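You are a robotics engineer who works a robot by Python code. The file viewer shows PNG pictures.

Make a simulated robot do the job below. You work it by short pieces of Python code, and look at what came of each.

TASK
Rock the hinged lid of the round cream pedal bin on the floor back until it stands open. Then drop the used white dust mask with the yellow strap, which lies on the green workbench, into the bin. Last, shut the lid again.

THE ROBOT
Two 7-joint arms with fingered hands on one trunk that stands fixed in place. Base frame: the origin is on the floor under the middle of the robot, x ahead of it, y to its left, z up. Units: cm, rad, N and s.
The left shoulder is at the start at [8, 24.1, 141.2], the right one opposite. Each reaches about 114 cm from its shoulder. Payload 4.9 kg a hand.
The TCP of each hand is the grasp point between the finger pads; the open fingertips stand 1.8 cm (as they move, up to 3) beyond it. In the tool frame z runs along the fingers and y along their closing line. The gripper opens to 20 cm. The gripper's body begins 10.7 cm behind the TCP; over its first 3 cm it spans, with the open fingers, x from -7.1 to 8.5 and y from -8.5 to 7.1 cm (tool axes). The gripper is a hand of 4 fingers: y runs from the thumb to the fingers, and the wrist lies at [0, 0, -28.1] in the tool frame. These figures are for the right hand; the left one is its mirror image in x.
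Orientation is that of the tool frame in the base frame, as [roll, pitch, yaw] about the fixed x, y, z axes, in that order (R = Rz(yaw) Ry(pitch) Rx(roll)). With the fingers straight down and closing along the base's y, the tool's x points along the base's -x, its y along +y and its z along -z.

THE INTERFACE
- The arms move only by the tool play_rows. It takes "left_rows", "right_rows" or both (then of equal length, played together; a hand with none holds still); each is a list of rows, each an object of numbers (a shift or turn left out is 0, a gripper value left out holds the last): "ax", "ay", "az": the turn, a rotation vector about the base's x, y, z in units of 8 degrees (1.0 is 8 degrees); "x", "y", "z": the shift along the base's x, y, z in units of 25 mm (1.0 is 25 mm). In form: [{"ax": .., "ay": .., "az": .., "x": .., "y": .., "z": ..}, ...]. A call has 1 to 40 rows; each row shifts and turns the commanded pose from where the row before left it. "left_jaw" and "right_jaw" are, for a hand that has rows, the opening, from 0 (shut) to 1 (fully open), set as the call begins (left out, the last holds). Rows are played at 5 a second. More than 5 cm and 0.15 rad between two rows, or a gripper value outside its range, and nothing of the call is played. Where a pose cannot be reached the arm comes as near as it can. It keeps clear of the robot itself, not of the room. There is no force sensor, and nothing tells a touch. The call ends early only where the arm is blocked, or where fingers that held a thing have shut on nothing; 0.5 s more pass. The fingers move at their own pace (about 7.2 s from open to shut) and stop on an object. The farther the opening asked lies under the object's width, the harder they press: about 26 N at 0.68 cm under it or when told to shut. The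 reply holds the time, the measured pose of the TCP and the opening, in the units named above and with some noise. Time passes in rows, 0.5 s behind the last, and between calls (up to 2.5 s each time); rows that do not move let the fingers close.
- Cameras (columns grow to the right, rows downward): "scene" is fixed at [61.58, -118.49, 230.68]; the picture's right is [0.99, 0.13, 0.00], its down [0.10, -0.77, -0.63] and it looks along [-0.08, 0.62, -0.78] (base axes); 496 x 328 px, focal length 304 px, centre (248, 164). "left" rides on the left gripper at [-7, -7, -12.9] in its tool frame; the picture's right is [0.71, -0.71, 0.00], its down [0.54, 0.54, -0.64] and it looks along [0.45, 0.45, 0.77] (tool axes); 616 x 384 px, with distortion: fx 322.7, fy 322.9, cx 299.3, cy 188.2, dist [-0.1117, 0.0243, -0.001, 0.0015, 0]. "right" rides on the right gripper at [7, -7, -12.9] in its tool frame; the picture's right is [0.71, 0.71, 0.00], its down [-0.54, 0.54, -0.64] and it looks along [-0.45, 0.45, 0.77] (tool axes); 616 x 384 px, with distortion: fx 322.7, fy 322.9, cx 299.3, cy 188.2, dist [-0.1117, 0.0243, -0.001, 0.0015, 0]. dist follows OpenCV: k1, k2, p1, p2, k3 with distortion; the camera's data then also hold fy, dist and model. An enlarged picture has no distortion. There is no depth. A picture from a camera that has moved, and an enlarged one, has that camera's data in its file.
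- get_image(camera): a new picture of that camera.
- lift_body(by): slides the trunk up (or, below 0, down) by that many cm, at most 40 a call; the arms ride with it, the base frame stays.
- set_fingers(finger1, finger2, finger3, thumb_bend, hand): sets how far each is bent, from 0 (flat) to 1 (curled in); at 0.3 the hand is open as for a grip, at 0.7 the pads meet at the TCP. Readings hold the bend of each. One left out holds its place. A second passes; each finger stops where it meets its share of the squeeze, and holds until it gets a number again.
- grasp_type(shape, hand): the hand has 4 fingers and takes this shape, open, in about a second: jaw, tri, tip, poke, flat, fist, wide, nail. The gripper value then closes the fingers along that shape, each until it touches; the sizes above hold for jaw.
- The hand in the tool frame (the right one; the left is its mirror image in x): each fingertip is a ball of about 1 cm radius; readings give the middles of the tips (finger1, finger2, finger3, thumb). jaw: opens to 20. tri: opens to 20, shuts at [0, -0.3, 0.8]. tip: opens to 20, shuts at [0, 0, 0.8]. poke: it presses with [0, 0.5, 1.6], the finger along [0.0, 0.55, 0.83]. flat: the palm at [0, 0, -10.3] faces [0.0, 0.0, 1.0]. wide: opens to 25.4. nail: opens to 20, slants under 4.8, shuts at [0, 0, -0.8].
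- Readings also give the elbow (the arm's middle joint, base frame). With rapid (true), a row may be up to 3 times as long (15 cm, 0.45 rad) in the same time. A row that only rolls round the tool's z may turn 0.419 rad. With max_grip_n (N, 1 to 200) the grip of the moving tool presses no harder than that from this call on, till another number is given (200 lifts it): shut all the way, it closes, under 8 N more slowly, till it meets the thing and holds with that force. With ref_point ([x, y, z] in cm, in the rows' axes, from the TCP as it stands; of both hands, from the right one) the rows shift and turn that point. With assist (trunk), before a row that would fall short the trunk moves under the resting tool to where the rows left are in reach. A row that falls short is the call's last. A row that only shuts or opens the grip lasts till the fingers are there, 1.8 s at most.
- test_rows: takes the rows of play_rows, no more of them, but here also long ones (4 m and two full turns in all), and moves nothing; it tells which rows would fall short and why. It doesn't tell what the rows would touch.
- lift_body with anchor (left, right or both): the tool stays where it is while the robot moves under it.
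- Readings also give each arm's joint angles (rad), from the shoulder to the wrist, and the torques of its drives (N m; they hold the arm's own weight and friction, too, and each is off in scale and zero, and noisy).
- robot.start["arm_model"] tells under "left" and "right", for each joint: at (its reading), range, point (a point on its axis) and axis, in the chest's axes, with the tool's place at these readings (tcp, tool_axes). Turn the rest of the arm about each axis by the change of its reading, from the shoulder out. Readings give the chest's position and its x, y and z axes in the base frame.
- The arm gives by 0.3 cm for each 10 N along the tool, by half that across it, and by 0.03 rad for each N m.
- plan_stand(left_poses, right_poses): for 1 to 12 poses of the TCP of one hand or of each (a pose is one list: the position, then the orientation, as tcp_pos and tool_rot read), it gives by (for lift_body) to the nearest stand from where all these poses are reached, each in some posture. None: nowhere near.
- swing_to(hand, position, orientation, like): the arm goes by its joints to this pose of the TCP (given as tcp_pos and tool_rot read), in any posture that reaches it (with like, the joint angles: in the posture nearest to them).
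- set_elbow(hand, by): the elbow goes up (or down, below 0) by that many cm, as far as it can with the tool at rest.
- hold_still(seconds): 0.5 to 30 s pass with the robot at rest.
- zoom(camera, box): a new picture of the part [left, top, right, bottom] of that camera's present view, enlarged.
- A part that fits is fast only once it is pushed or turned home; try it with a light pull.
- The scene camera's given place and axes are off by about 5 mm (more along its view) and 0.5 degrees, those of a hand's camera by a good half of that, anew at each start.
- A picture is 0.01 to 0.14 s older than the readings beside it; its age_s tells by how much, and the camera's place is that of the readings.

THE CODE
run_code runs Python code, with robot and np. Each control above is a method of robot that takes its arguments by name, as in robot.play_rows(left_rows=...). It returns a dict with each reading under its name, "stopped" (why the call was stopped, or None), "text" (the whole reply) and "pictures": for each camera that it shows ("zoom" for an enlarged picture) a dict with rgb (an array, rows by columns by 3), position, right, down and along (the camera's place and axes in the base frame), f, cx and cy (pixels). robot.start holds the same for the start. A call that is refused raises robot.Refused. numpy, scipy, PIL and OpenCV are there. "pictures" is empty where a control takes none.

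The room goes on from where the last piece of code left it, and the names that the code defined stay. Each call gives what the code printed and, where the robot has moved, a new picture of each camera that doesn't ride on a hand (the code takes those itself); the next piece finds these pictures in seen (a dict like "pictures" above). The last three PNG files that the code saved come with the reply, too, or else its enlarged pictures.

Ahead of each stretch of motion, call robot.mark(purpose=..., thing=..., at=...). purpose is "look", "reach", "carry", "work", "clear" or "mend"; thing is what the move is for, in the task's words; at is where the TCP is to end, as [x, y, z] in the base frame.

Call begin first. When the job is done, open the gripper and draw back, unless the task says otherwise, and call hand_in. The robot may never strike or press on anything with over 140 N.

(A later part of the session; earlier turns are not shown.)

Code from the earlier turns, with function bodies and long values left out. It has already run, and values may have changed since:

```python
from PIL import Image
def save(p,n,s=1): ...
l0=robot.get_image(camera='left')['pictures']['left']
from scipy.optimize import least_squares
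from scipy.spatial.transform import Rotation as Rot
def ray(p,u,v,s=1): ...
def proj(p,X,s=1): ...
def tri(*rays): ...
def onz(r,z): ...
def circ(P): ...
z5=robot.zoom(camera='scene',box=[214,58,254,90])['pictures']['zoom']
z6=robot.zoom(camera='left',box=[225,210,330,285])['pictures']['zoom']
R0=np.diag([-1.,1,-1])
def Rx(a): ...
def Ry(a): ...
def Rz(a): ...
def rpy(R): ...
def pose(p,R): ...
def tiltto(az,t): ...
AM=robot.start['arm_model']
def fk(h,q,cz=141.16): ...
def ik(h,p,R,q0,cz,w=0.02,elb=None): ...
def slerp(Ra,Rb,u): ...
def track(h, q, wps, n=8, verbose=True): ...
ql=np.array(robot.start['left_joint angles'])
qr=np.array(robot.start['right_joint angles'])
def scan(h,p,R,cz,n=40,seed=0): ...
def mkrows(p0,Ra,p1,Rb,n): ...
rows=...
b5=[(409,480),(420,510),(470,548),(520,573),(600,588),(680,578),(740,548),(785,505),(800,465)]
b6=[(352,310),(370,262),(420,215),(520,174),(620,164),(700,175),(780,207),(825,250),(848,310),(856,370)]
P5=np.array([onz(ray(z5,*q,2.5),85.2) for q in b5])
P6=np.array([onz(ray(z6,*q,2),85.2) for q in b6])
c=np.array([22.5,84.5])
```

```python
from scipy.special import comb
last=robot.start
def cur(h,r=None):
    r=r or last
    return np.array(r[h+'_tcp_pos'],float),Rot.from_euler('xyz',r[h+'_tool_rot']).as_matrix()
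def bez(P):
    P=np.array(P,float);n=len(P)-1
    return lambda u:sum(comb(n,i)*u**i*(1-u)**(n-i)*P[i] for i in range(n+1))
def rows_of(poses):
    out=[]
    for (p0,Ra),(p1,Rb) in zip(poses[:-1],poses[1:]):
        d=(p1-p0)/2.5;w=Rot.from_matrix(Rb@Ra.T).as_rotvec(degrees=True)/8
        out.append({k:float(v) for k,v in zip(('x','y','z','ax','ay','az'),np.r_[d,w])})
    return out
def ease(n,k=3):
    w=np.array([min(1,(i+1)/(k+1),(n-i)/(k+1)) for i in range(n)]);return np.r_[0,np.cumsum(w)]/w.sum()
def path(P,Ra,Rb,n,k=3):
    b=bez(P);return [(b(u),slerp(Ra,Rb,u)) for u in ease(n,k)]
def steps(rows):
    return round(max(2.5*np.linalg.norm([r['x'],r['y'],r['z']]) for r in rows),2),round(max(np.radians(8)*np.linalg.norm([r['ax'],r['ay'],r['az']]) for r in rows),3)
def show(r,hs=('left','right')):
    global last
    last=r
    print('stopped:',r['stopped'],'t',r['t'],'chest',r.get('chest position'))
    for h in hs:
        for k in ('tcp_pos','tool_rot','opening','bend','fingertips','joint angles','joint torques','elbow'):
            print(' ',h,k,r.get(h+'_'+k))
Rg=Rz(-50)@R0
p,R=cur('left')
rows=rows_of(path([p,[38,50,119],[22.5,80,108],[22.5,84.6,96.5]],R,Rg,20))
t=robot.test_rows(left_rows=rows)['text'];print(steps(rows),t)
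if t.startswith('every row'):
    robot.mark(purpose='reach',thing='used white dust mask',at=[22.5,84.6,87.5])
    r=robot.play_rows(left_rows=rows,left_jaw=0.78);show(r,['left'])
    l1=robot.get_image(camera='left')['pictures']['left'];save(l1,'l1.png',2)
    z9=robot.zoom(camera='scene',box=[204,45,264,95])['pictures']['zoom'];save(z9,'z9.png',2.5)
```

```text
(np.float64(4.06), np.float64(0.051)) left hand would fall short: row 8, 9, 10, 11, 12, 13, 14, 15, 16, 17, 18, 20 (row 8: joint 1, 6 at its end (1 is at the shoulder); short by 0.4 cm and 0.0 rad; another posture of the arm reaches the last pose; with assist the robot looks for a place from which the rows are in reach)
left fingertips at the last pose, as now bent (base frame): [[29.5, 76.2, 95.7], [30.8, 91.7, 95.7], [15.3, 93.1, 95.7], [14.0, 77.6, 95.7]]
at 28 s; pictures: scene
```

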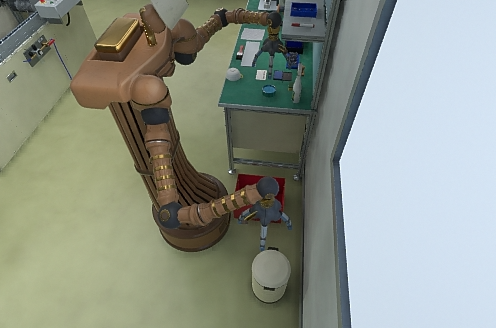

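```python
def path2(P,Ra,Rb,n,az,tl,k=3):
    b=bez(P);return [(b(u),tiltto(az,tl*np.sin(np.pi*u))@slerp(Ra,Rb,u)) for u in ease(n,k)]
def shelfd(X):
    lo=np.array([58.3,53,131]);hi=np.array([90,200,139]);return np.linalg.norm(np.maximum(0,np.maximum(lo-X,X-hi)))
cands={}
for name,P,tl in [('a',[p,[44,52,112],[24,80,103],[22.5,84.6,95.5]],0),('b',[p,[44,54,114],[24,80,103],[22.5,84.6,95.5]],12),('c',[p,[44,54,114],[24,80,103],[22.5,84.6,95.5]],20)]:
    ps=path2(P,R,Rg,20,65,tl);rows=rows_of(ps);cands[name]=rows
    cl=min(min(shelfd(pp+RR@np.array([0,0,-zz]))-rad for zz,rad in ((0,12),(8,10),(13,8),(20,5),(28,7))) for pp,RR in ps[1:])
    print(name,round(cl,1),steps(rows),robot.test_rows(left_rows=rows+[dict(z=-1.1)]*3)['text'])
```

```text
a -1.4 (np.float64(4.11), np.float64(0.051)) every row is in reach
left fingertips at the last pose, as now bent (base frame): [[29.5, 76.2, 86.5], [30.8, 91.7, 86.4], [15.3, 93.1, 86.4], [14.0, 77.6, 86.4]]
b -1.4 (np.float64(4.1), np.float64(0.063)) every row is in reach
left fingertips at the last pose, as now bent (base frame): [[29.5, 76.2, 86.4], [30.8, 91.7, 86.4], [15.3, 93.0, 86.4], [14.0, 77.5, 86.4]]
c -1.4 (np.float64(4.1), np.float64(0.079)) every row is in reach
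left fingertips at the last pose, as now bent (base frame): [[29.5, 76.2, 86.5], [30.8, 91.7, 86.4], [15.3, 93.0, 86.4], [14.0, 77.5, 86.4]]
at 32 s; pictures: scene
```

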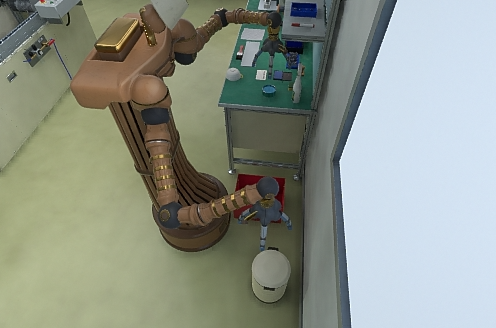

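```python
ps=path2([p,[41,48,110],[25,80,103],[22.5,84.6,95.5]],R,Rg,20,65,12);rows=rows_of(ps)
D=np.array([[shelfd(pp+RR@np.array([0,0,-zz])) for zz in (0,8,13,20,28)] for pp,RR in ps]);print(D[0],D.min(0))
t=robot.test_rows(left_rows=rows+[dict(z=-1.1)]*3)['text'];print(steps(rows),t)
if t.startswith('every row') and D.min()>8.5:
    robot.mark(purpose='reach',thing='used white dust mask',at=[22.5,84.6,87.5])
    r=robot.play_rows(left_rows=rows,left_jaw=0.78);show(r,['left'])
    l1=robot.get_image(camera='left')['pictures']['left'];save(l1,'l1.png',2)
    z9=robot.zoom(camera='scene',box=[204,45,264,95])['pictures']['zoom'];save(z9,'z9.png',2.5)
```

```text
[11.73  8.56  8.56  9.44 14.73] [11.73  8.56  8.56  9.44 14.24]
(np.float64(4.09), np.float64(0.063)) every row is in reach
left fingertips at the last pose, as now bent (base frame): [[29.5, 76.2, 86.4], [30.8, 91.7, 86.4], [15.3, 93.1, 86.4], [14.0, 77.6, 86.4]]
stopped: None t 41.2 chest [0.29, 0.2, 141.27]
  left tcp_pos [22.47, 84.57, 95.51]
  left tool_rot [-3.137, -0.003, 2.272]
  left opening 15.33
  left bend [0.39, 0.39, 0.39, 0.4]
  left fingertips [[-8.75, -0.02, 0.84], [0.04, 8.82, 0.78], [8.75, 0.03, 0.79], [-0.04, -8.85, 0.76]]
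  left joint angles [1.868, 1.883, -2.384, 1.648, 1.941, -0.778, 0.19]
  left joint torques [1.46, 34.53, 11.5, -3.45, 0.09, -0.22, -0.24]
  left elbow [-2.07, 66.52, 152.07]
at 43 s; pictures: scene, l1.png, z9.png
```

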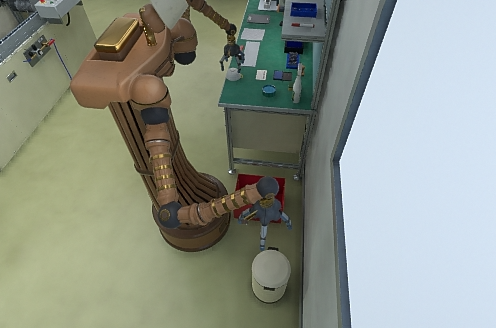

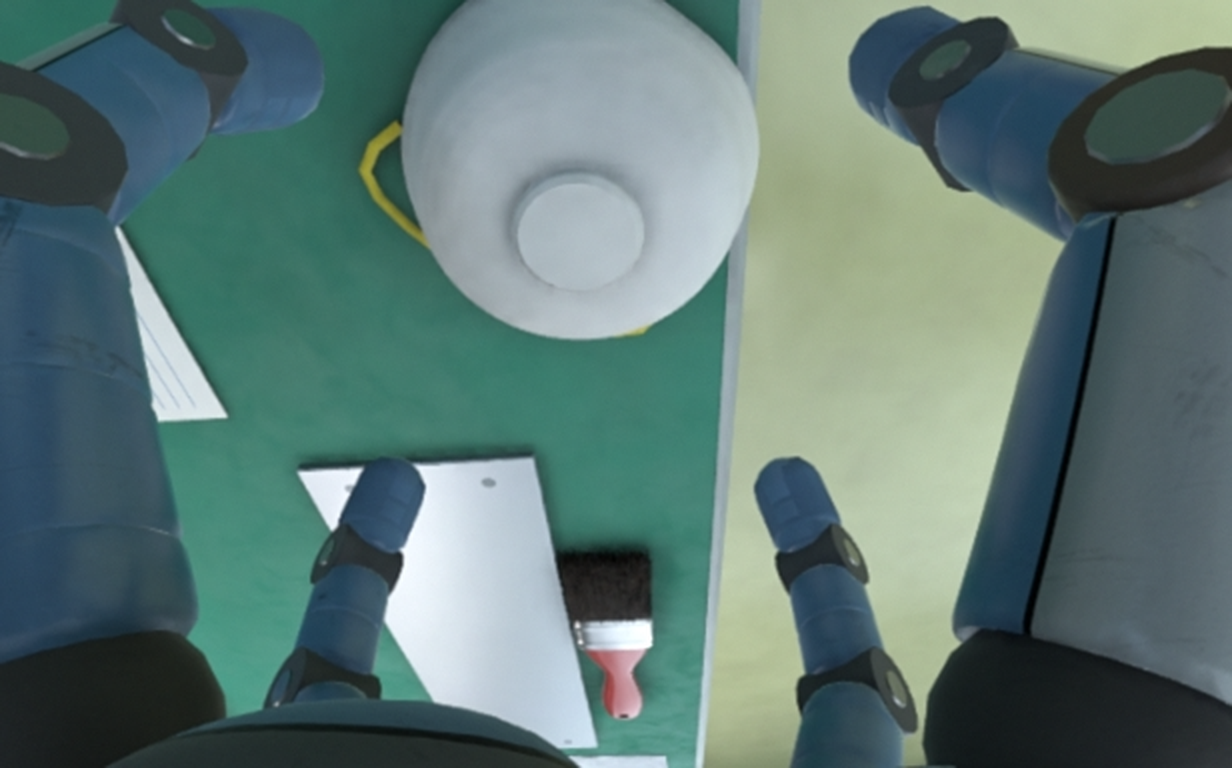

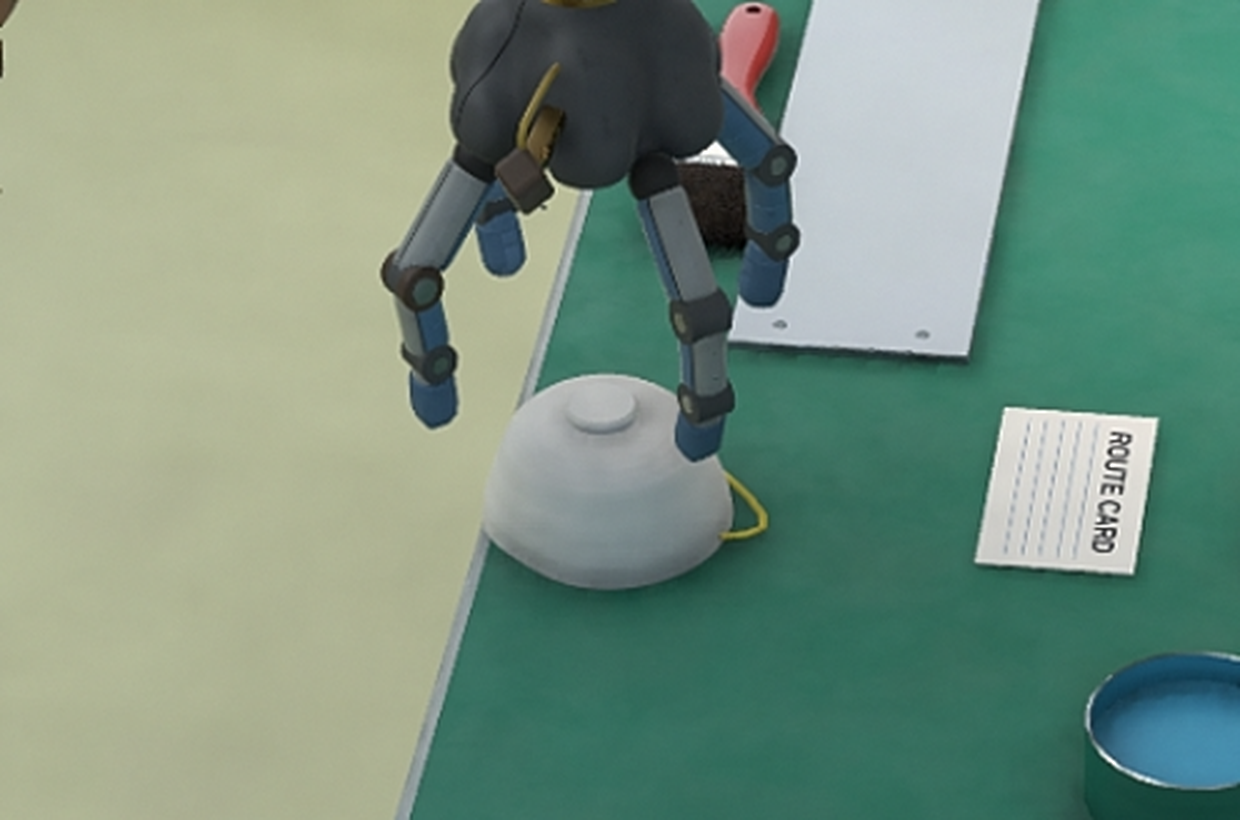

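```python
print('valve',tri(ray(l1,580,236,2),ray(z6,603,562,2)),tri(ray(l1,580,236,2),ray(z6,603,562,2),ray(z5,592,298,2.5)))
print('card',tri(ray(l1,228,416,2),ray(l0,372,458,2)))
print('plate',tri(ray(l1,533,458,2),ray(z6,103,558,2)))
P=np.array([onz(ray(l1,*q,2),85.3) for q in [(401,140),(412,85),(435,35),(468,0),(665,0),(720,45),(750,95),(759,150),(745,215)]])
d=P[:,:2]-c;print(np.c_[P[:,:2],np.degrees(np.arctan2(d[:,1],d[:,0])),np.linalg.norm(d,axis=1)])
print([onz(ray(l1,*q,2),85.5) for q in [(397,128),(366,168),(425,240),(640,332)]])
```

```text
valve (array([22.99, 83.32, 92.49]), [0.44, 0.44]) (array([22.87, 83.42, 92.22]), [0.36, 0.55, 0.21])
card (array([41.36, 94.27, 86.46]), [0.36, 0.36])
plate (array([26.82, 98.22, 86.53]), [0.37, 0.37])
[[  29.36   82.13  -19.04    7.25]
 [  28.48   80.28  -35.22    7.32]
 [  27.33   78.77  -49.86    7.49]
 [  26.04   77.84  -62.01    7.54]
 [  19.76   78.41 -114.17    6.68]
 [  17.98   79.91 -134.58    6.44]
 [  16.9    81.63 -152.87    6.29]
 [  16.47   83.63 -171.8     6.09]
 [  16.85   86.19  163.32    5.9 ]]
[array([29.32, 81.63, 85.5 ]), array([30.87, 82.95, 85.5 ]), array([29.39, 86.09, 85.5 ]), array([21.15, 91.29, 85.5 ])]
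at 43 s; pictures: none, as the robot has not moved
```

```python
pl,Rl=cur('left');pl1,Rl1=pl,Rl
tips=np.array(last['left_fingertips'])@Rl.T+pl
print(tips);print(proj(z9,tips,2.5));print(proj(l1,tips,2))
z10=robot.zoom(camera='scene',box=[212,45,312,111])['pictures']['zoom'];save(z10,'z10.png',2.5)
from PIL import ImageDraw
def overlay(p,n,s,X,rad=1.0,col='red'):
    im=Image.fromarray(p['rgb']);im=im.resize((int(im.width*s),int(im.height*s)),Image.LANCZOS);d=ImageDraw.Draw(im)
    for x in X:
        v=x-p['position'];v/=np.linalg.norm(v);a=np.cross(v,[0.3,0.2,1]);a/=np.linalg.norm(a);b=np.cross(v,a)
        C=np.array([x+rad*(np.cos(t)*a+np.sin(t)*b) for t in np.linspace(0,2*np.pi,30)])
        d.line([tuple(q) for q in proj(p,C,s)],fill=col,width=1)
    im.save(n)
overlay(l1,'o1.png',2,tips);overlay(z9,'o2.png',2.5,tips)
```

```text
[[28.1  77.87 94.64]
 [29.18 90.29 94.69]
 [16.84 91.27 94.75]
 [15.73 78.83 94.79]]
[[695.   433.35]
 [756.93 282.16]
 [505.73 250.09]
 [435.16 397.79]]
[[299.12  91.35]
 [406.33 490.69]
 [787.38 490.54]
 [902.05  88.81]]
at 46 s; pictures: z10.png, o1.png, o2.png
```

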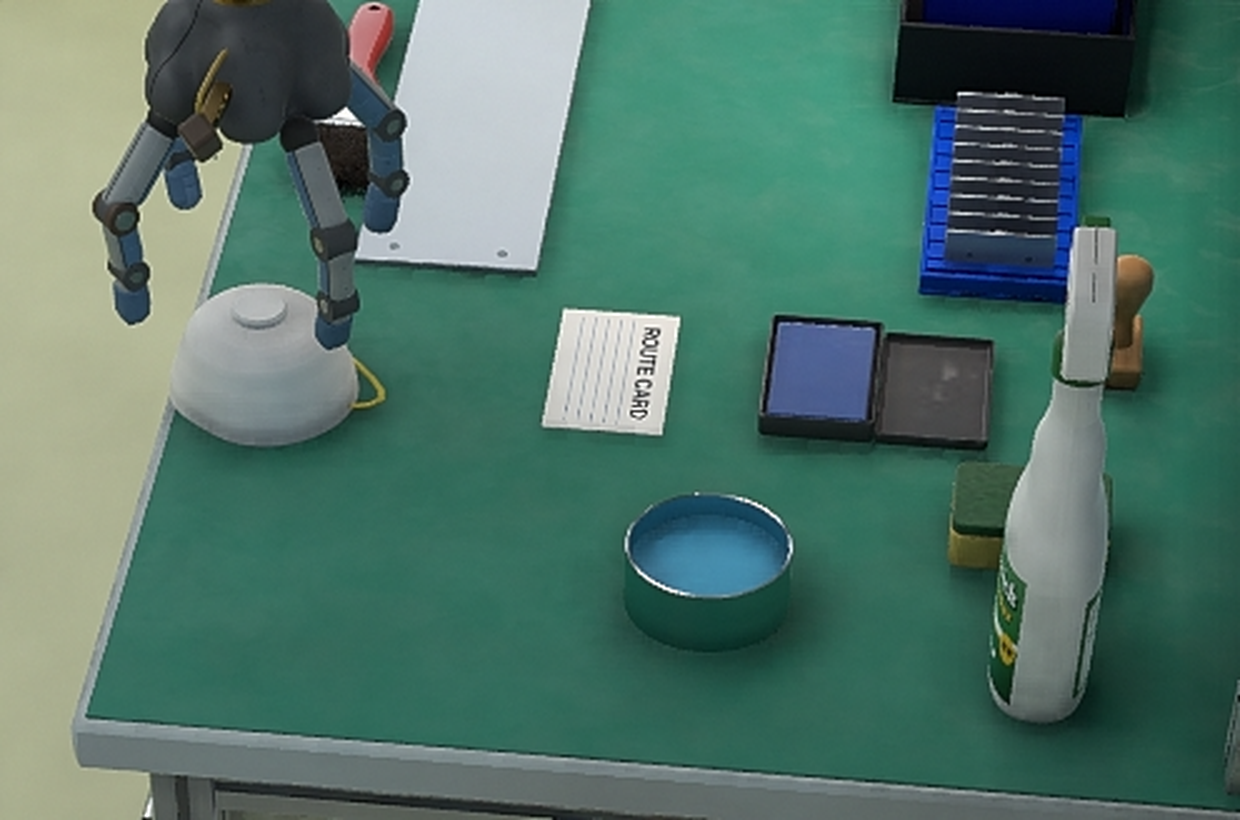

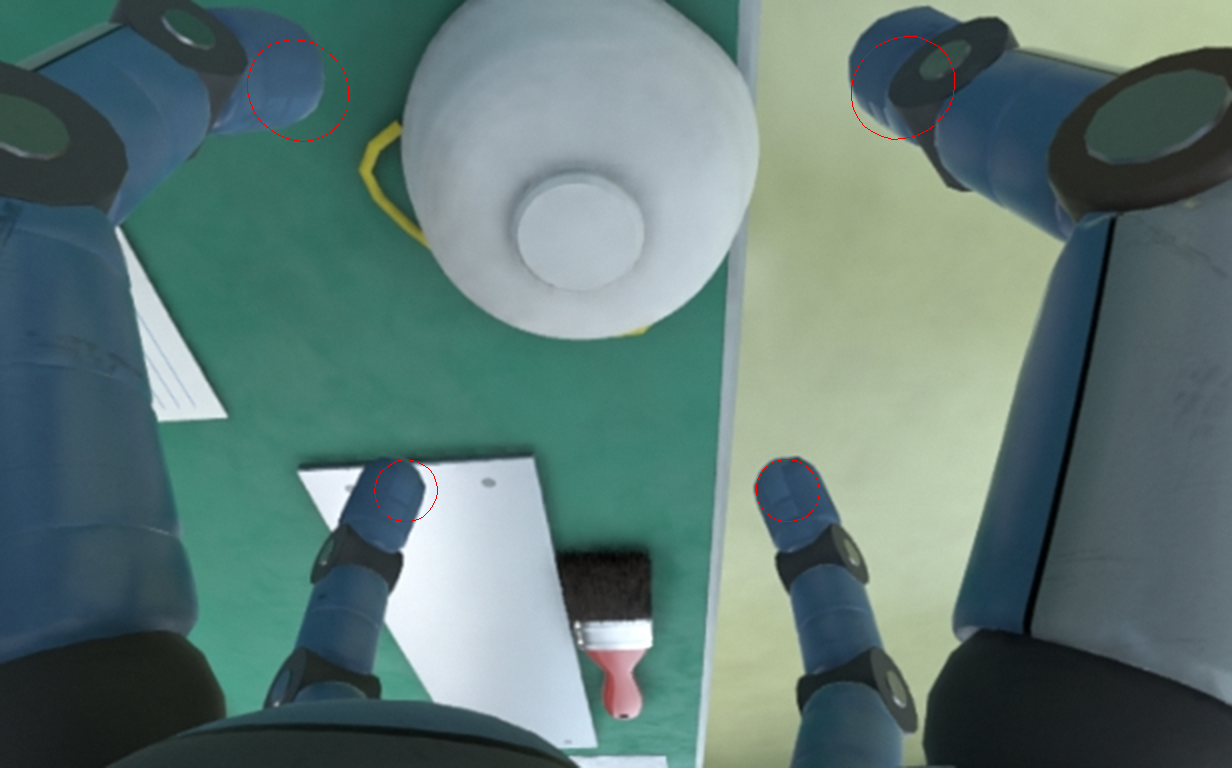

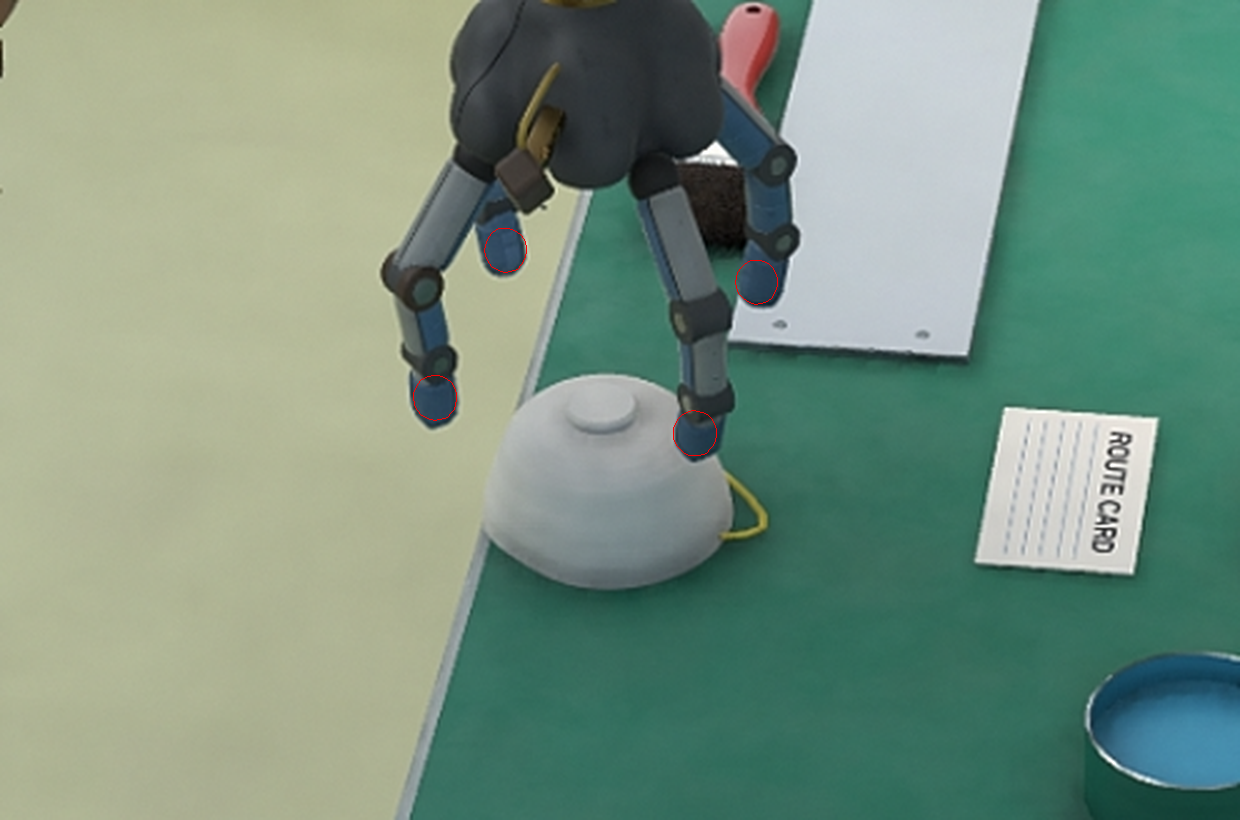

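```python
def corr(p,e):
    M=np.stack([p['right'],p['down'],p['along']],1);M2=M@Rot.from_rotvec(e[3:6]).as_matrix()
    q=dict(p);q['position']=p['position']+M@e[:3];q['right'],q['down'],q['along']=M2.T;return q
obs={
'valve':[('l',l1,580,236,2),('l',z6,603,562,2),('s',z5,592,298,2.5)],
'plateA':[('l',l1,533,458,2),('l',z6,103,558,2),('s',z5,791,201,2.5)],
'plateB':[('l',l1,298,469,2),('l',l0,371,485,2),('s',z9,968,355,2.5)],
'holeA':[('l',l1,488.5,482.5,2),('l',l0,430,526,2),('s',z5,872,173,2.5)],
'card1':[('l',l1,228,416,2),('l',l0,372,458,2),('s',z9,1005,407,2.5)],
'card2':[('l',l0,437,399,2),('s',z9,975,564,2.5)],
'card3':[('l',l0,375,359,2),('s',z9,1134,574,2.5)],
'card4':[('l',l0,313,423,2),('s',z9,1159,418,2.5)],
'strap':[('l',l1,366,168,2),('l',z6,364,184,2),('s',z5,846,492,2.5)],
}
known=[('s',z9,698,437,2.5,tips[0],5),('s',z9,761,284,2.5,tips[1],5),('s',z9,503,253,2.5,tips[2],5),('s',z9,434,403,2.5,tips[3],5),
('l',l1,275,72,2,tips[0],10),('l',l1,393,489,2,tips[1],6),('l',l1,789,488,2,tips[2],6),('l',l1,902,66,2,tips[3],10)]
names=list(obs)
X0=np.array([tri(*[ray(*o[1:]) for o in obs[n]])[0] for n in names])
def res(v):
    E={'s':v[:6],'l':v[6:12]};X=v[12:].reshape(-1,3);r=[v[:3]/0.5,v[3:6]/0.008,v[6:9]/0.3,v[9:12]/0.005]
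    for n,x in zip(names,X):
        for cam,pp,u,w,s in obs[n]: r.append((proj(corr(pp,E[cam]),x,s)[0]-[u,w])/(2 if pp is not z6 else 6))
    for cam,pp,u,w,s,x,sg in known: r.append((proj(corr(pp,E[cam]),x,s)[0]-[u,w])/sg)
    return np.concatenate(r)
s=least_squares(res,np.r_[np.zeros(12),X0.ravel()]);Es,El=s.x[:6],s.x[6:12]
print(s.cost,Es[:3],np.degrees(Es[3:]),El[:3],np.degrees(El[3:]))
for n,x in zip(names,s.x[12:].reshape(-1,3)):print(n,x)
zb=s.x[12:].reshape(-1,3)[4:8,2].mean();c=s.x[12:14]
for pp,pts,sc,e in ((l1,[(412,85),(435,35),(468,0),(665,0),(720,45),(750,95),(759,150)],2,El),(z5,b5,2.5,Es),(z6,b6,2,El)):
    P=np.array([onz(ray(corr(pp,e),*q,sc),zb+0.2) for q in pts])
    d=P[:,:2]-c;print(np.c_[np.degrees(np.arctan2(d[:,1],d[:,0])),np.linalg.norm(d,axis=1)].T)
```

```text
7.516538734523566 [ 0.04 -0.1   0.06] [-0.01 -0.15  0.36] [0.1  0.31 0.48] [ 0.37  0.38 -0.09]
valve [22.62 83.38 92.18]
plateA [26.42 97.96 86.31]
plateB [38.45 97.87 86.5 ]
holeA [28.87 99.43 86.53]
card1 [40.72 94.23 86.2 ]
card2 [40.64 81.99 85.75]
card3 [48.27 82.01 85.84]
card4 [48.34 94.31 86.15]
strap [30.32 83.12 86.11]
[[ -28.65  -45.63  -59.91 -121.83 -144.56 -163.54  177.93]
 [   6.09    6.1     6.07    5.58    5.71    5.93    6.11]]
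[[-166.15 -150.69 -125.59 -105.49  -80.96  -58.09  -36.34  -12.15    7.49]
 [   5.93    5.91    5.66    5.87    6.18    6.26    6.08    6.09    6.17]]
[[  32.4    16.36   -2.17  -27.03  -47.9   -64.46  -83.46  -99.87 -120.76 -142.67]
 [   6.16    6.21    6.19    6.17    6.2     6.2     6.15    5.91    5.54    5.62]]
at 46 s; pictures: none, as the robot has not moved
```

```python
robot.mark(purpose='reach',thing='used white dust mask',at=[22.7,83.35,88.4])
p0=np.array([22.5,84.6,95.5]);pg=np.array([22.7,83.35,88.4])
rows=rows_of(path([p0,[22.7,83.35,93],pg],Rg,Rg,6,k=2))
r=robot.play_rows(left_rows=rows);show(r,['left'])
if r['stopped'] is None:
    r=robot.play_rows(left_rows=[{'x':0}]*8,left_jaw=0.4,max_grip_n=10);show(r,['left'])
l2=robot.get_image(camera='left')['pictures']['left'];save(l2,'l2.png',2)
z9=robot.zoom(camera='scene',box=[204,45,264,95])['pictures']['zoom'];save(z9,'z9.png',2.5)
```

```text
stopped: None t 47.9 chest [0.3, 0.21, 141.24]
  left tcp_pos [22.57, 83.28, 88.39]
  left tool_rot [-3.135, -0.001, 2.272]
  left opening 15.33
  left bend [0.39, 0.39, 0.39, 0.4]
  left fingertips [[-8.75, -0.02, 0.84], [0.04, 8.82, 0.78], [8.75, 0.03, 0.79], [-0.04, -8.85, 0.76]]
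  left joint angles [1.817, 1.785, -2.468, 1.604, 1.871, -0.695, 0.244]
  left joint torques [1.02, 35.75, 10.03, -2.81, 0.01, -0.17, -0.16]
  left elbow [0.04, 67.63, 147.29]
stopped: None t 51.5 chest [0.3, 0.2, 141.24]
  left tcp_pos [22.58, 83.29, 88.43]
  left tool_rot [-3.137, -0.001, 2.272]
  left opening 9.66
  left bend [0.51, 0.5, 0.5, 0.51]
  left fingertips [[-5.53, -0.03, 0.69], [-0.05, 5.9, 0.75], [5.85, -0.01, 0.67], [0.03, -5.48, 0.68]]
  left joint angles [1.817, 1.785, -2.468, 1.606, 1.869, -0.693, 0.246]
  left joint torques [1.27, 35.45, 10.37, -2.86, 0.09, -0.22, -0.21]
  left elbow [-0.29, 67.86, 147.85]
at 53 s; pictures: scene, l2.png, z9.png
```

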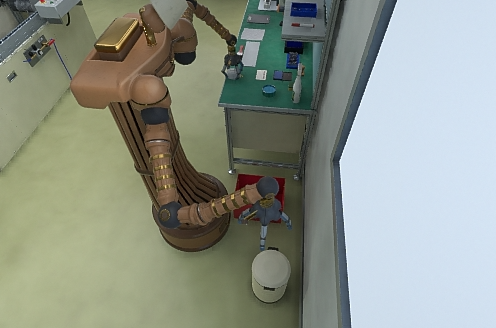

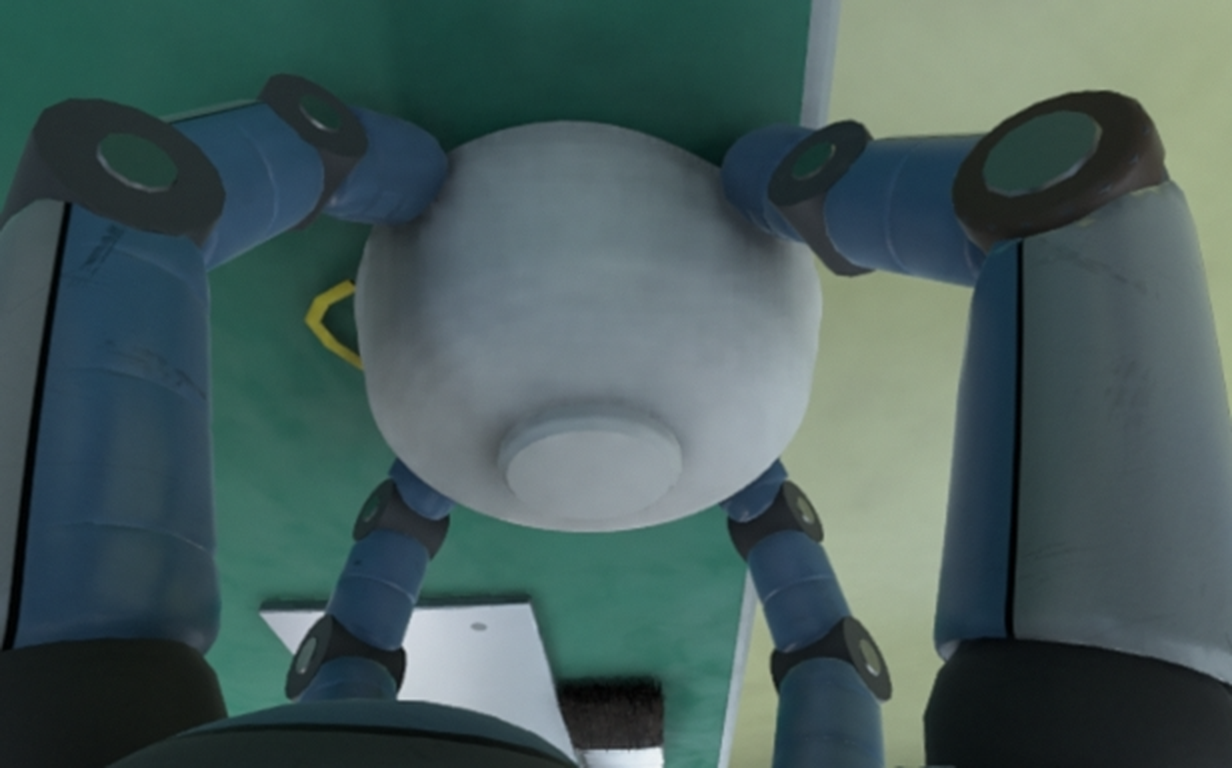

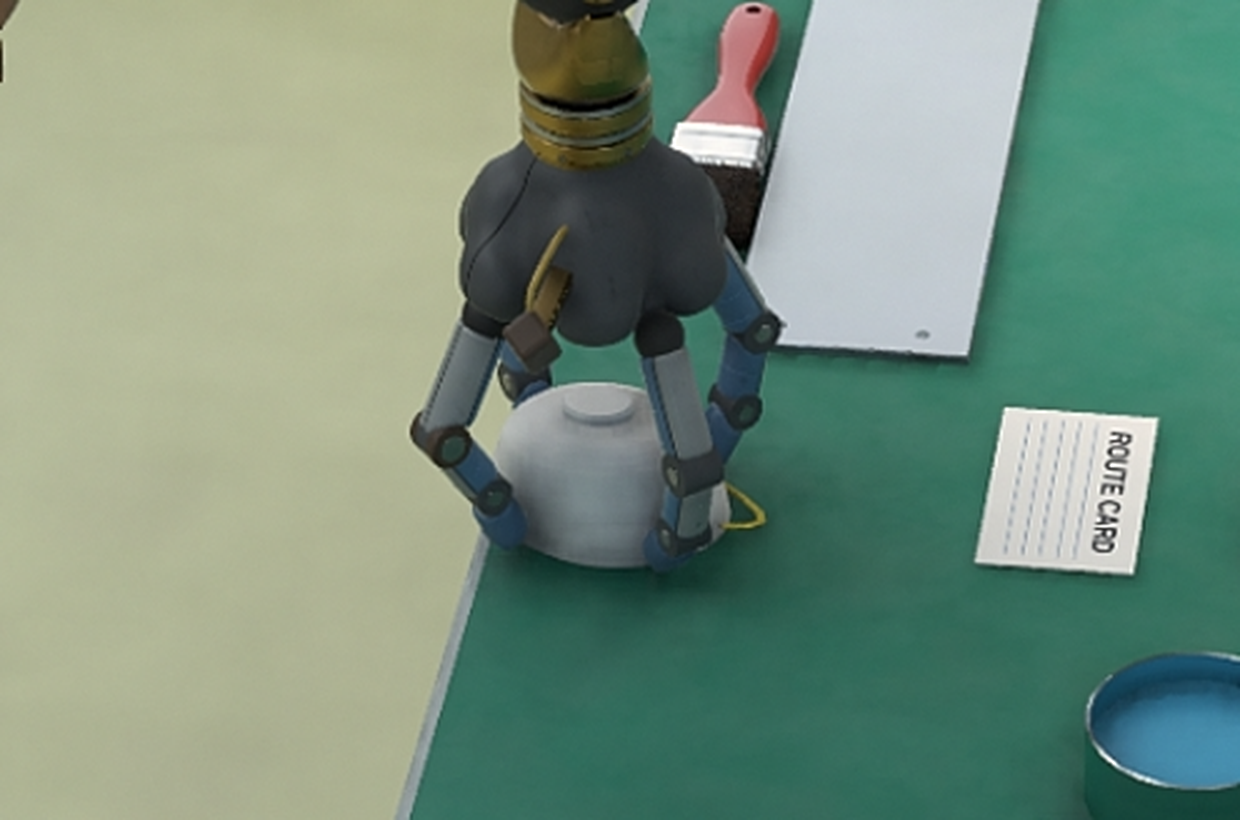

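```python
pw=np.array([61,13,112.]);Rw=tiltto(-40,15)@Rz(-65)@R0
p1=np.array([24,81.5,95.])
rowsA=rows_of(path([pg,pg+[0,0,4],p1],Rg,Rg,5,k=2))
psB=path2([p1,[32,72,101],[54,42,104],pw],Rg,Rw,26,40,10);rowsB=rows_of(psB)
print(steps(rowsB),robot.test_rows(left_rows=rowsA+rowsB)['text'])
D=np.array([[shelfd(pp+RR@np.array([0,0,-zz])) for zz in (0,8,13,20,28)] for pp,RR in psB]);print(D.min(0))
robot.mark(purpose='carry',thing='used white dust mask',at=[61,13,112])
r=robot.play_rows(left_rows=rowsA);show(r,['left'])
l3=robot.get_image(camera='left')['pictures']['left'];save(l3,'l3.png',2)
```

```text
(np.float64(4.11), np.float64(0.031)) every row is in reach
left fingertips at the last pose, as now bent (base frame): [[63.1, 8.1, 112.5], [65.9, 15.4, 111.9], [58.8, 17.8, 110.0], [56.3, 10.7, 110.8]]
[29.25 23.51 20.69 18.39 18.83]
stopped: None t 57.8 chest [0.31, 0.18, 141.26]
  left tcp_pos [23.88, 81.36, 95.08]
  left tool_rot [-3.139, -0.003, 2.274]
  left opening 9.26
  left bend [0.53, 0.52, 0.53, 0.52]
  left fingertips [[-5.24, 0.02, 0.67], [-0.03, 5.47, 0.69], [5.39, 0.14, 0.66], [-0.06, -5.37, 0.69]]
  left joint angles [1.836, 1.915, -2.419, 1.733, 1.906, -0.721, 0.293]
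  left joint torques [1.81, 33.33, 11.0, -3.32, 0.12, -0.31, -0.22]
  left elbow [-0.53, 66.47, 153.13]
at 59 s; pictures: scene, l3.png
```

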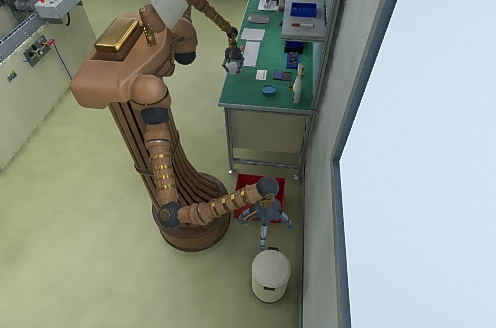

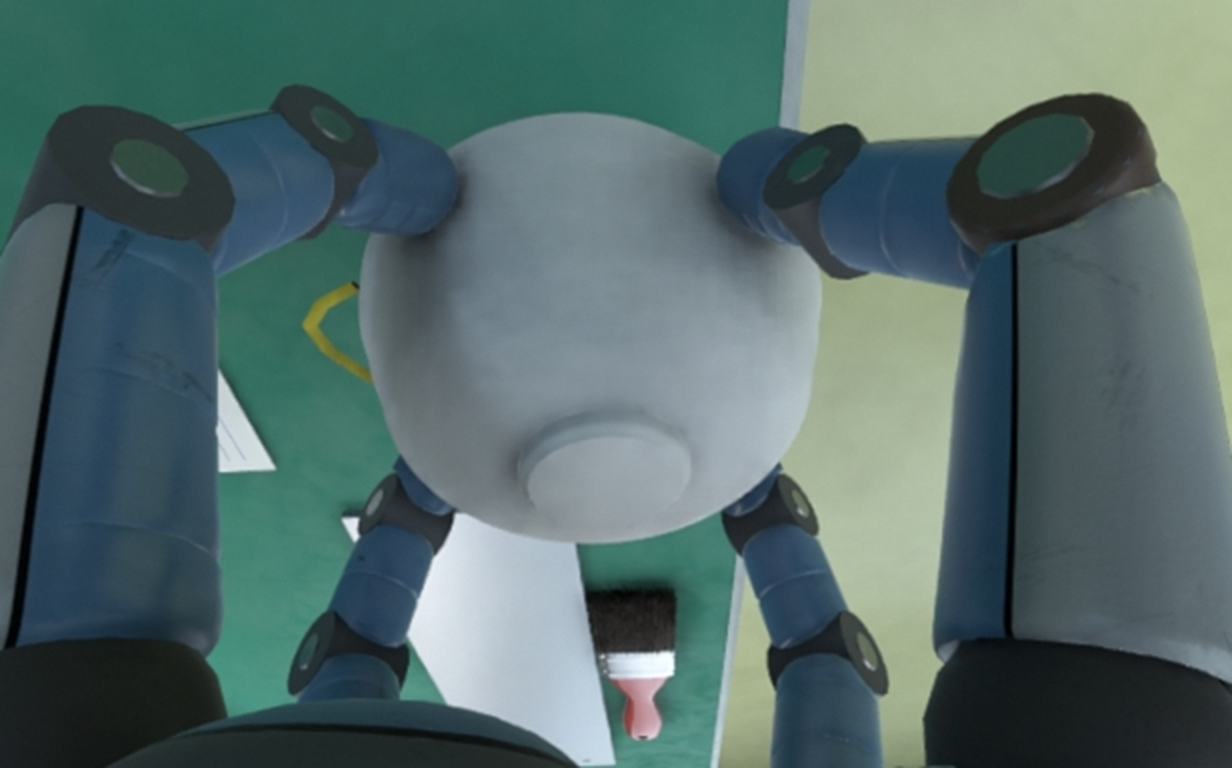

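```python
r=robot.play_rows(left_rows=rowsB);show(r,['left'])
l3=robot.get_image(camera='left')['pictures']['left'];save(l3,'l3.png',2)
```

```text
stopped: None t 68.1 chest [0.51, -0.14, 141.07]
  left tcp_pos [60.88, 12.99, 111.92]
  left tool_rot [3.028, 0.24, 1.992]
  left opening 9.32
  left bend [0.53, 0.53, 0.52, 0.51]
  left fingertips [[-5.2, -0.08, 0.7], [0.1, 5.34, 0.69], [5.57, 0.01, 0.69], [-0.06, -5.37, 0.69]]
  left joint angles [0.855, 1.85, -1.792, 2.182, 1.51, -1.014, 1.784]
  left joint torques [1.2, 25.85, 14.96, -0.98, -0.24, 0.34, -0.13]
  left elbow [39.17, 53.99, 152.57]
at 69 s; pictures: scene, l3.png
```

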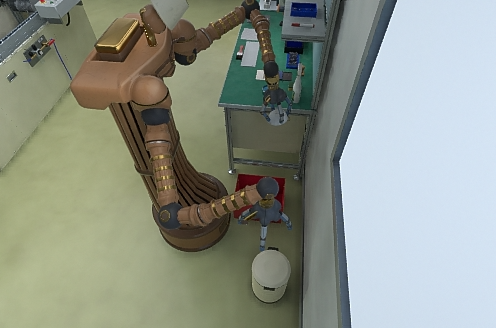

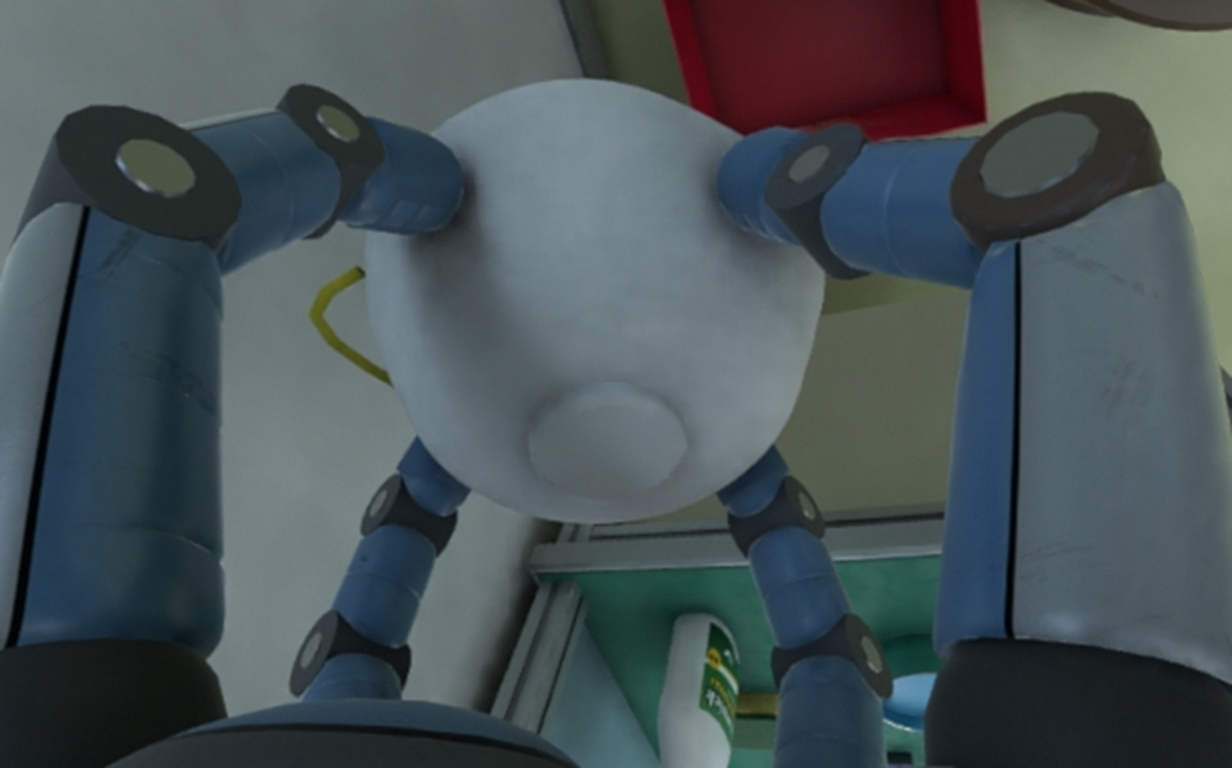

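```python
zc=corr(z10,Es)
print('tin near base',onz(ray(zc,707,650,2.5),86),'left',onz(ray(zc,623,597,2.5),86),'right',onz(ray(zc,790,603,2.5),86))
print('bench corner',onz(ray(zc,86,716,2.5),86),'edge',onz(ray(zc,700,768,2.5),86),'bottle',onz(ray(zc,1038,690,2.5),86))
qn=np.array(last['left_joint angles'])
for sp_ in ([36,60],[40,58],[38,66],[44,57]):
  for cz in (101,106):
    out=[]
    for z in (88.2,96):
        q,e,el=ik('left',np.array(sp_+[z]),Rz(-20)@R0,np.array([1.7,2.0,-1.5,1.9,1.9,-1.6,1.0]),cz,w=0.002)
        out.append((q,round(e,2),el))
    print(sp_,cz,out)
g=l3['rgb'].astype(float).mean(2);pr=g[15:70,294:302].mean(1);print(15+np.argmax(np.diff(pr)),np.diff(pr).round(0))
```

```text
tin near base [52.93 61.13 86.  ] left [47.47 65.47 86.  ] right [57.52 66.13 86.  ]
bench corner [17.33 50.69 86.  ] edge [53.45 50.51 86.  ] bottle [72.59 59.85 86.  ]
[36, 60] 101 [(array([ 1.87,  1.52, -1.15,  2.16,  1.77, -1.95,  1.54]), np.float64(0.0), array([ -1.49,  67.93, 100.37])), (array([ 1.87,  1.68, -1.08,  2.07,  1.92, -1.94,  1.52]), np.float64(0.0), array([ -1.47,  67.41, 107.87]))]
[36, 60] 106 [(array([ 1.87,  1.4 , -1.2 ,  2.19,  1.65, -1.98,  1.53]), np.float64(0.0), array([-1.29, 67.53, 99.72])), (array([ 1.87,  1.58, -1.13,  2.13,  1.83, -1.94,  1.53]), np.float64(0.0), array([ -1.52,  67.88, 108.21]))]
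[40, 58] 101 [(array([ 1.87,  1.85, -1.37,  2.13,  1.91, -1.59,  1.51]), np.float64(0.0), array([ -0.64,  66.09, 114.2 ])), (array([ 1.87,  1.92, -1.25,  2.04,  2.03, -1.68,  1.48]), np.float64(0.0), array([ -0.41,  64.89, 117.68]))]
[40, 58] 106 [(array([ 1.87,  1.86, -1.49,  2.16,  1.85, -1.48,  1.52]), np.float64(0.0), array([ -0.59,  66.15, 119.04])), (array([ 1.87,  1.87, -1.32,  2.1 ,  1.96, -1.62,  1.5 ]), np.float64(0.0), array([ -0.58,  65.75, 120.29]))]
[38, 66] 101 [(array([ 1.87,  1.59, -1.23,  1.99,  1.73, -1.87,  1.37]), np.float64(0.0), array([ -1.36,  67.91, 103.29])), (array([ 1.87,  1.75, -1.17,  1.91,  1.88, -1.88,  1.35]), np.float64(0.0), array([ -1.16,  66.99, 110.42]))]
[38, 66] 106 [(array([ 1.87,  1.48, -1.26,  2.03,  1.62, -1.89,  1.37]), np.float64(0.0), array([ -1.31,  67.88, 103.13])), (array([ 1.87,  1.65, -1.21,  1.97,  1.79, -1.87,  1.37]), np.float64(0.0), array([ -1.32,  67.7 , 110.96]))]
[44, 57] 101 [(array([ 1.79,  2.  , -1.49,  2.07,  1.99, -1.44,  1.49]), np.float64(0.0), array([  3.36,  64.43, 120.08])), (array([ 1.81,  2.09, -1.38,  1.99,  2.12, -1.52,  1.44]), np.float64(0.0), array([  2.86,  62.39, 123.82]))]
[44, 57] 106 [(array([ 1.77,  1.94, -1.56,  2.1 ,  1.9 , -1.4 ,  1.53]), np.float64(0.0), array([  3.87,  65.74, 122.17])), (array([ 1.8 ,  2.04, -1.45,  2.04,  2.04, -1.47,  1.47]), np.float64(0.0), array([  3.13,  63.7 , 126.52]))]
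39 [ 1.  0.  1. -0. -0.  1.  0. -0.  0.  0.  1.  0.  1. -0. -0. -0.  0. -0.  1.  0. -0. -2.  1. 31. 48.  9. -1. -0.  0. -0. -1.  0.  0.  0.  0.  0.  0.  1.  0.
  0.  0.  0.  0. -0.  0.  1.  1.  0.  0. -1.  0. -0. -1.  1.]
at 69 s; pictures: none, as the robot has not moved
```

```python
def rim(p):
    g=p['rgb'].astype(float).mean(2);pr=g[2:75,294:302].mean(1);d=np.abs(np.diff(pr));i=int(np.argmax(d));i=min(max(i,1),len(d)-2)
    return 2+float((d[i-1:i+2]*np.arange(i-1,i+2)).sum()/d[i-1:i+2].sum())
Rs=Rz(-30)@R0;ps_=np.array([38,60.5,91.5])
rowsC=rows_of(path([pw,[51,36,104],[39,59,100],ps_],Rw,Rs,16,k=2));print(steps(rowsC))
l4=robot.get_image(camera='left')['pictures']['left']
a,b=rim(l3),rim(l4);print(a,b)
moved=False
if abs(a-b)>1.2:
    robot.mark(purpose='mend',thing='used white dust mask',at=[38,60.5,90])
    r=robot.play_rows(left_rows=rowsC,max_grip_n=5);show(r,['left']);moved=True
    l5=robot.get_image(camera='left')['pictures']['left'];save(l5,'l5.png',2);print(rim(l5))
    z9=robot.zoom(camera='scene',box=[220,65,290,115])['pictures']['zoom'];save(z9,'z9.png',2.5)
save(l4,'l4.png',2)
```

```text
(np.float64(5.57), np.float64(0.047))
38.75358166189112 34.719782707107285
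Traceback (most recent call last):
  File "code19", line 12, in <module>
    r=robot.play_rows(left_rows=rowsC,max_grip_n=5);show(r,['left']);moved=True
Refused: row 3 steps farther than a row can; nothing moved
at 73 s; pictures: scene
```

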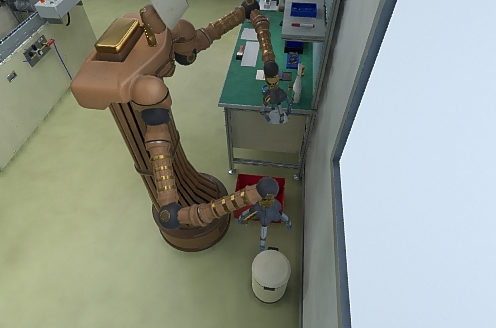

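```python
def pathL(P,Ra,Rb,vmax=4.5,k=2,az=0,tl=0,nmin=1):
    b=bez(P);us=np.linspace(0,1,201);X=np.array([b(u) for u in us]);L=np.r_[0,np.cumsum(np.linalg.norm(np.diff(X,axis=0),axis=1))]
    n=nmin
    while True:
        ps=[(b(np.interp(s*L[-1],L,us)),tiltto(az,tl*np.sin(np.pi*s))@slerp(Ra,Rb,s)) for s in ease(n,k)]
        st=steps(rows_of(ps))
        if st[0]<=vmax and st[1]<=0.14: return ps
        n+=1
rowsC=rows_of(pathL([pw,[51,36,104],[39,59,100],ps_],Rw,Rs,4.8));print(len(rowsC),steps(rowsC))
r=robot.play_rows(left_rows=rowsC,max_grip_n=5);show(r,['left'])
print(r['pictures'].keys())
l5=robot.get_image(camera='left')['pictures']['left'];save(l5,'l5.png',2);print(rim(l5))
z9=robot.zoom(camera='scene',box=[220,65,290,115])['pictures']['zoom'];save(z9,'z9.png',2.5)
```

```text
15 (np.float64(4.44), np.float64(0.051))
stopped: None t 79.7 chest [0.34, -0.01, 141.15]
  left tcp_pos [37.87, 60.69, 91.43]
  left tool_rot [3.141, -0.001, 2.619]
  left opening 8.7
  left bend [0.53, 0.53, 0.53, 0.53]
  left fingertips [[-5.09, -0.07, 0.84], [0.0, 5.15, 0.76], [5.34, -0.02, 0.79], [-0.03, -5.08, 0.7]]
  left joint angles [1.66, 1.758, -2.265, 2.058, 1.398, -0.871, 1.442]
  left joint torques [0.81, 28.53, 12.37, 1.63, 0.03, -0.25, -0.15]
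  left elbow [7.15, 68.83, 146.77]
dict_keys([])
67.24708377518557
at 81 s; pictures: scene, l5.png, z9.png
```

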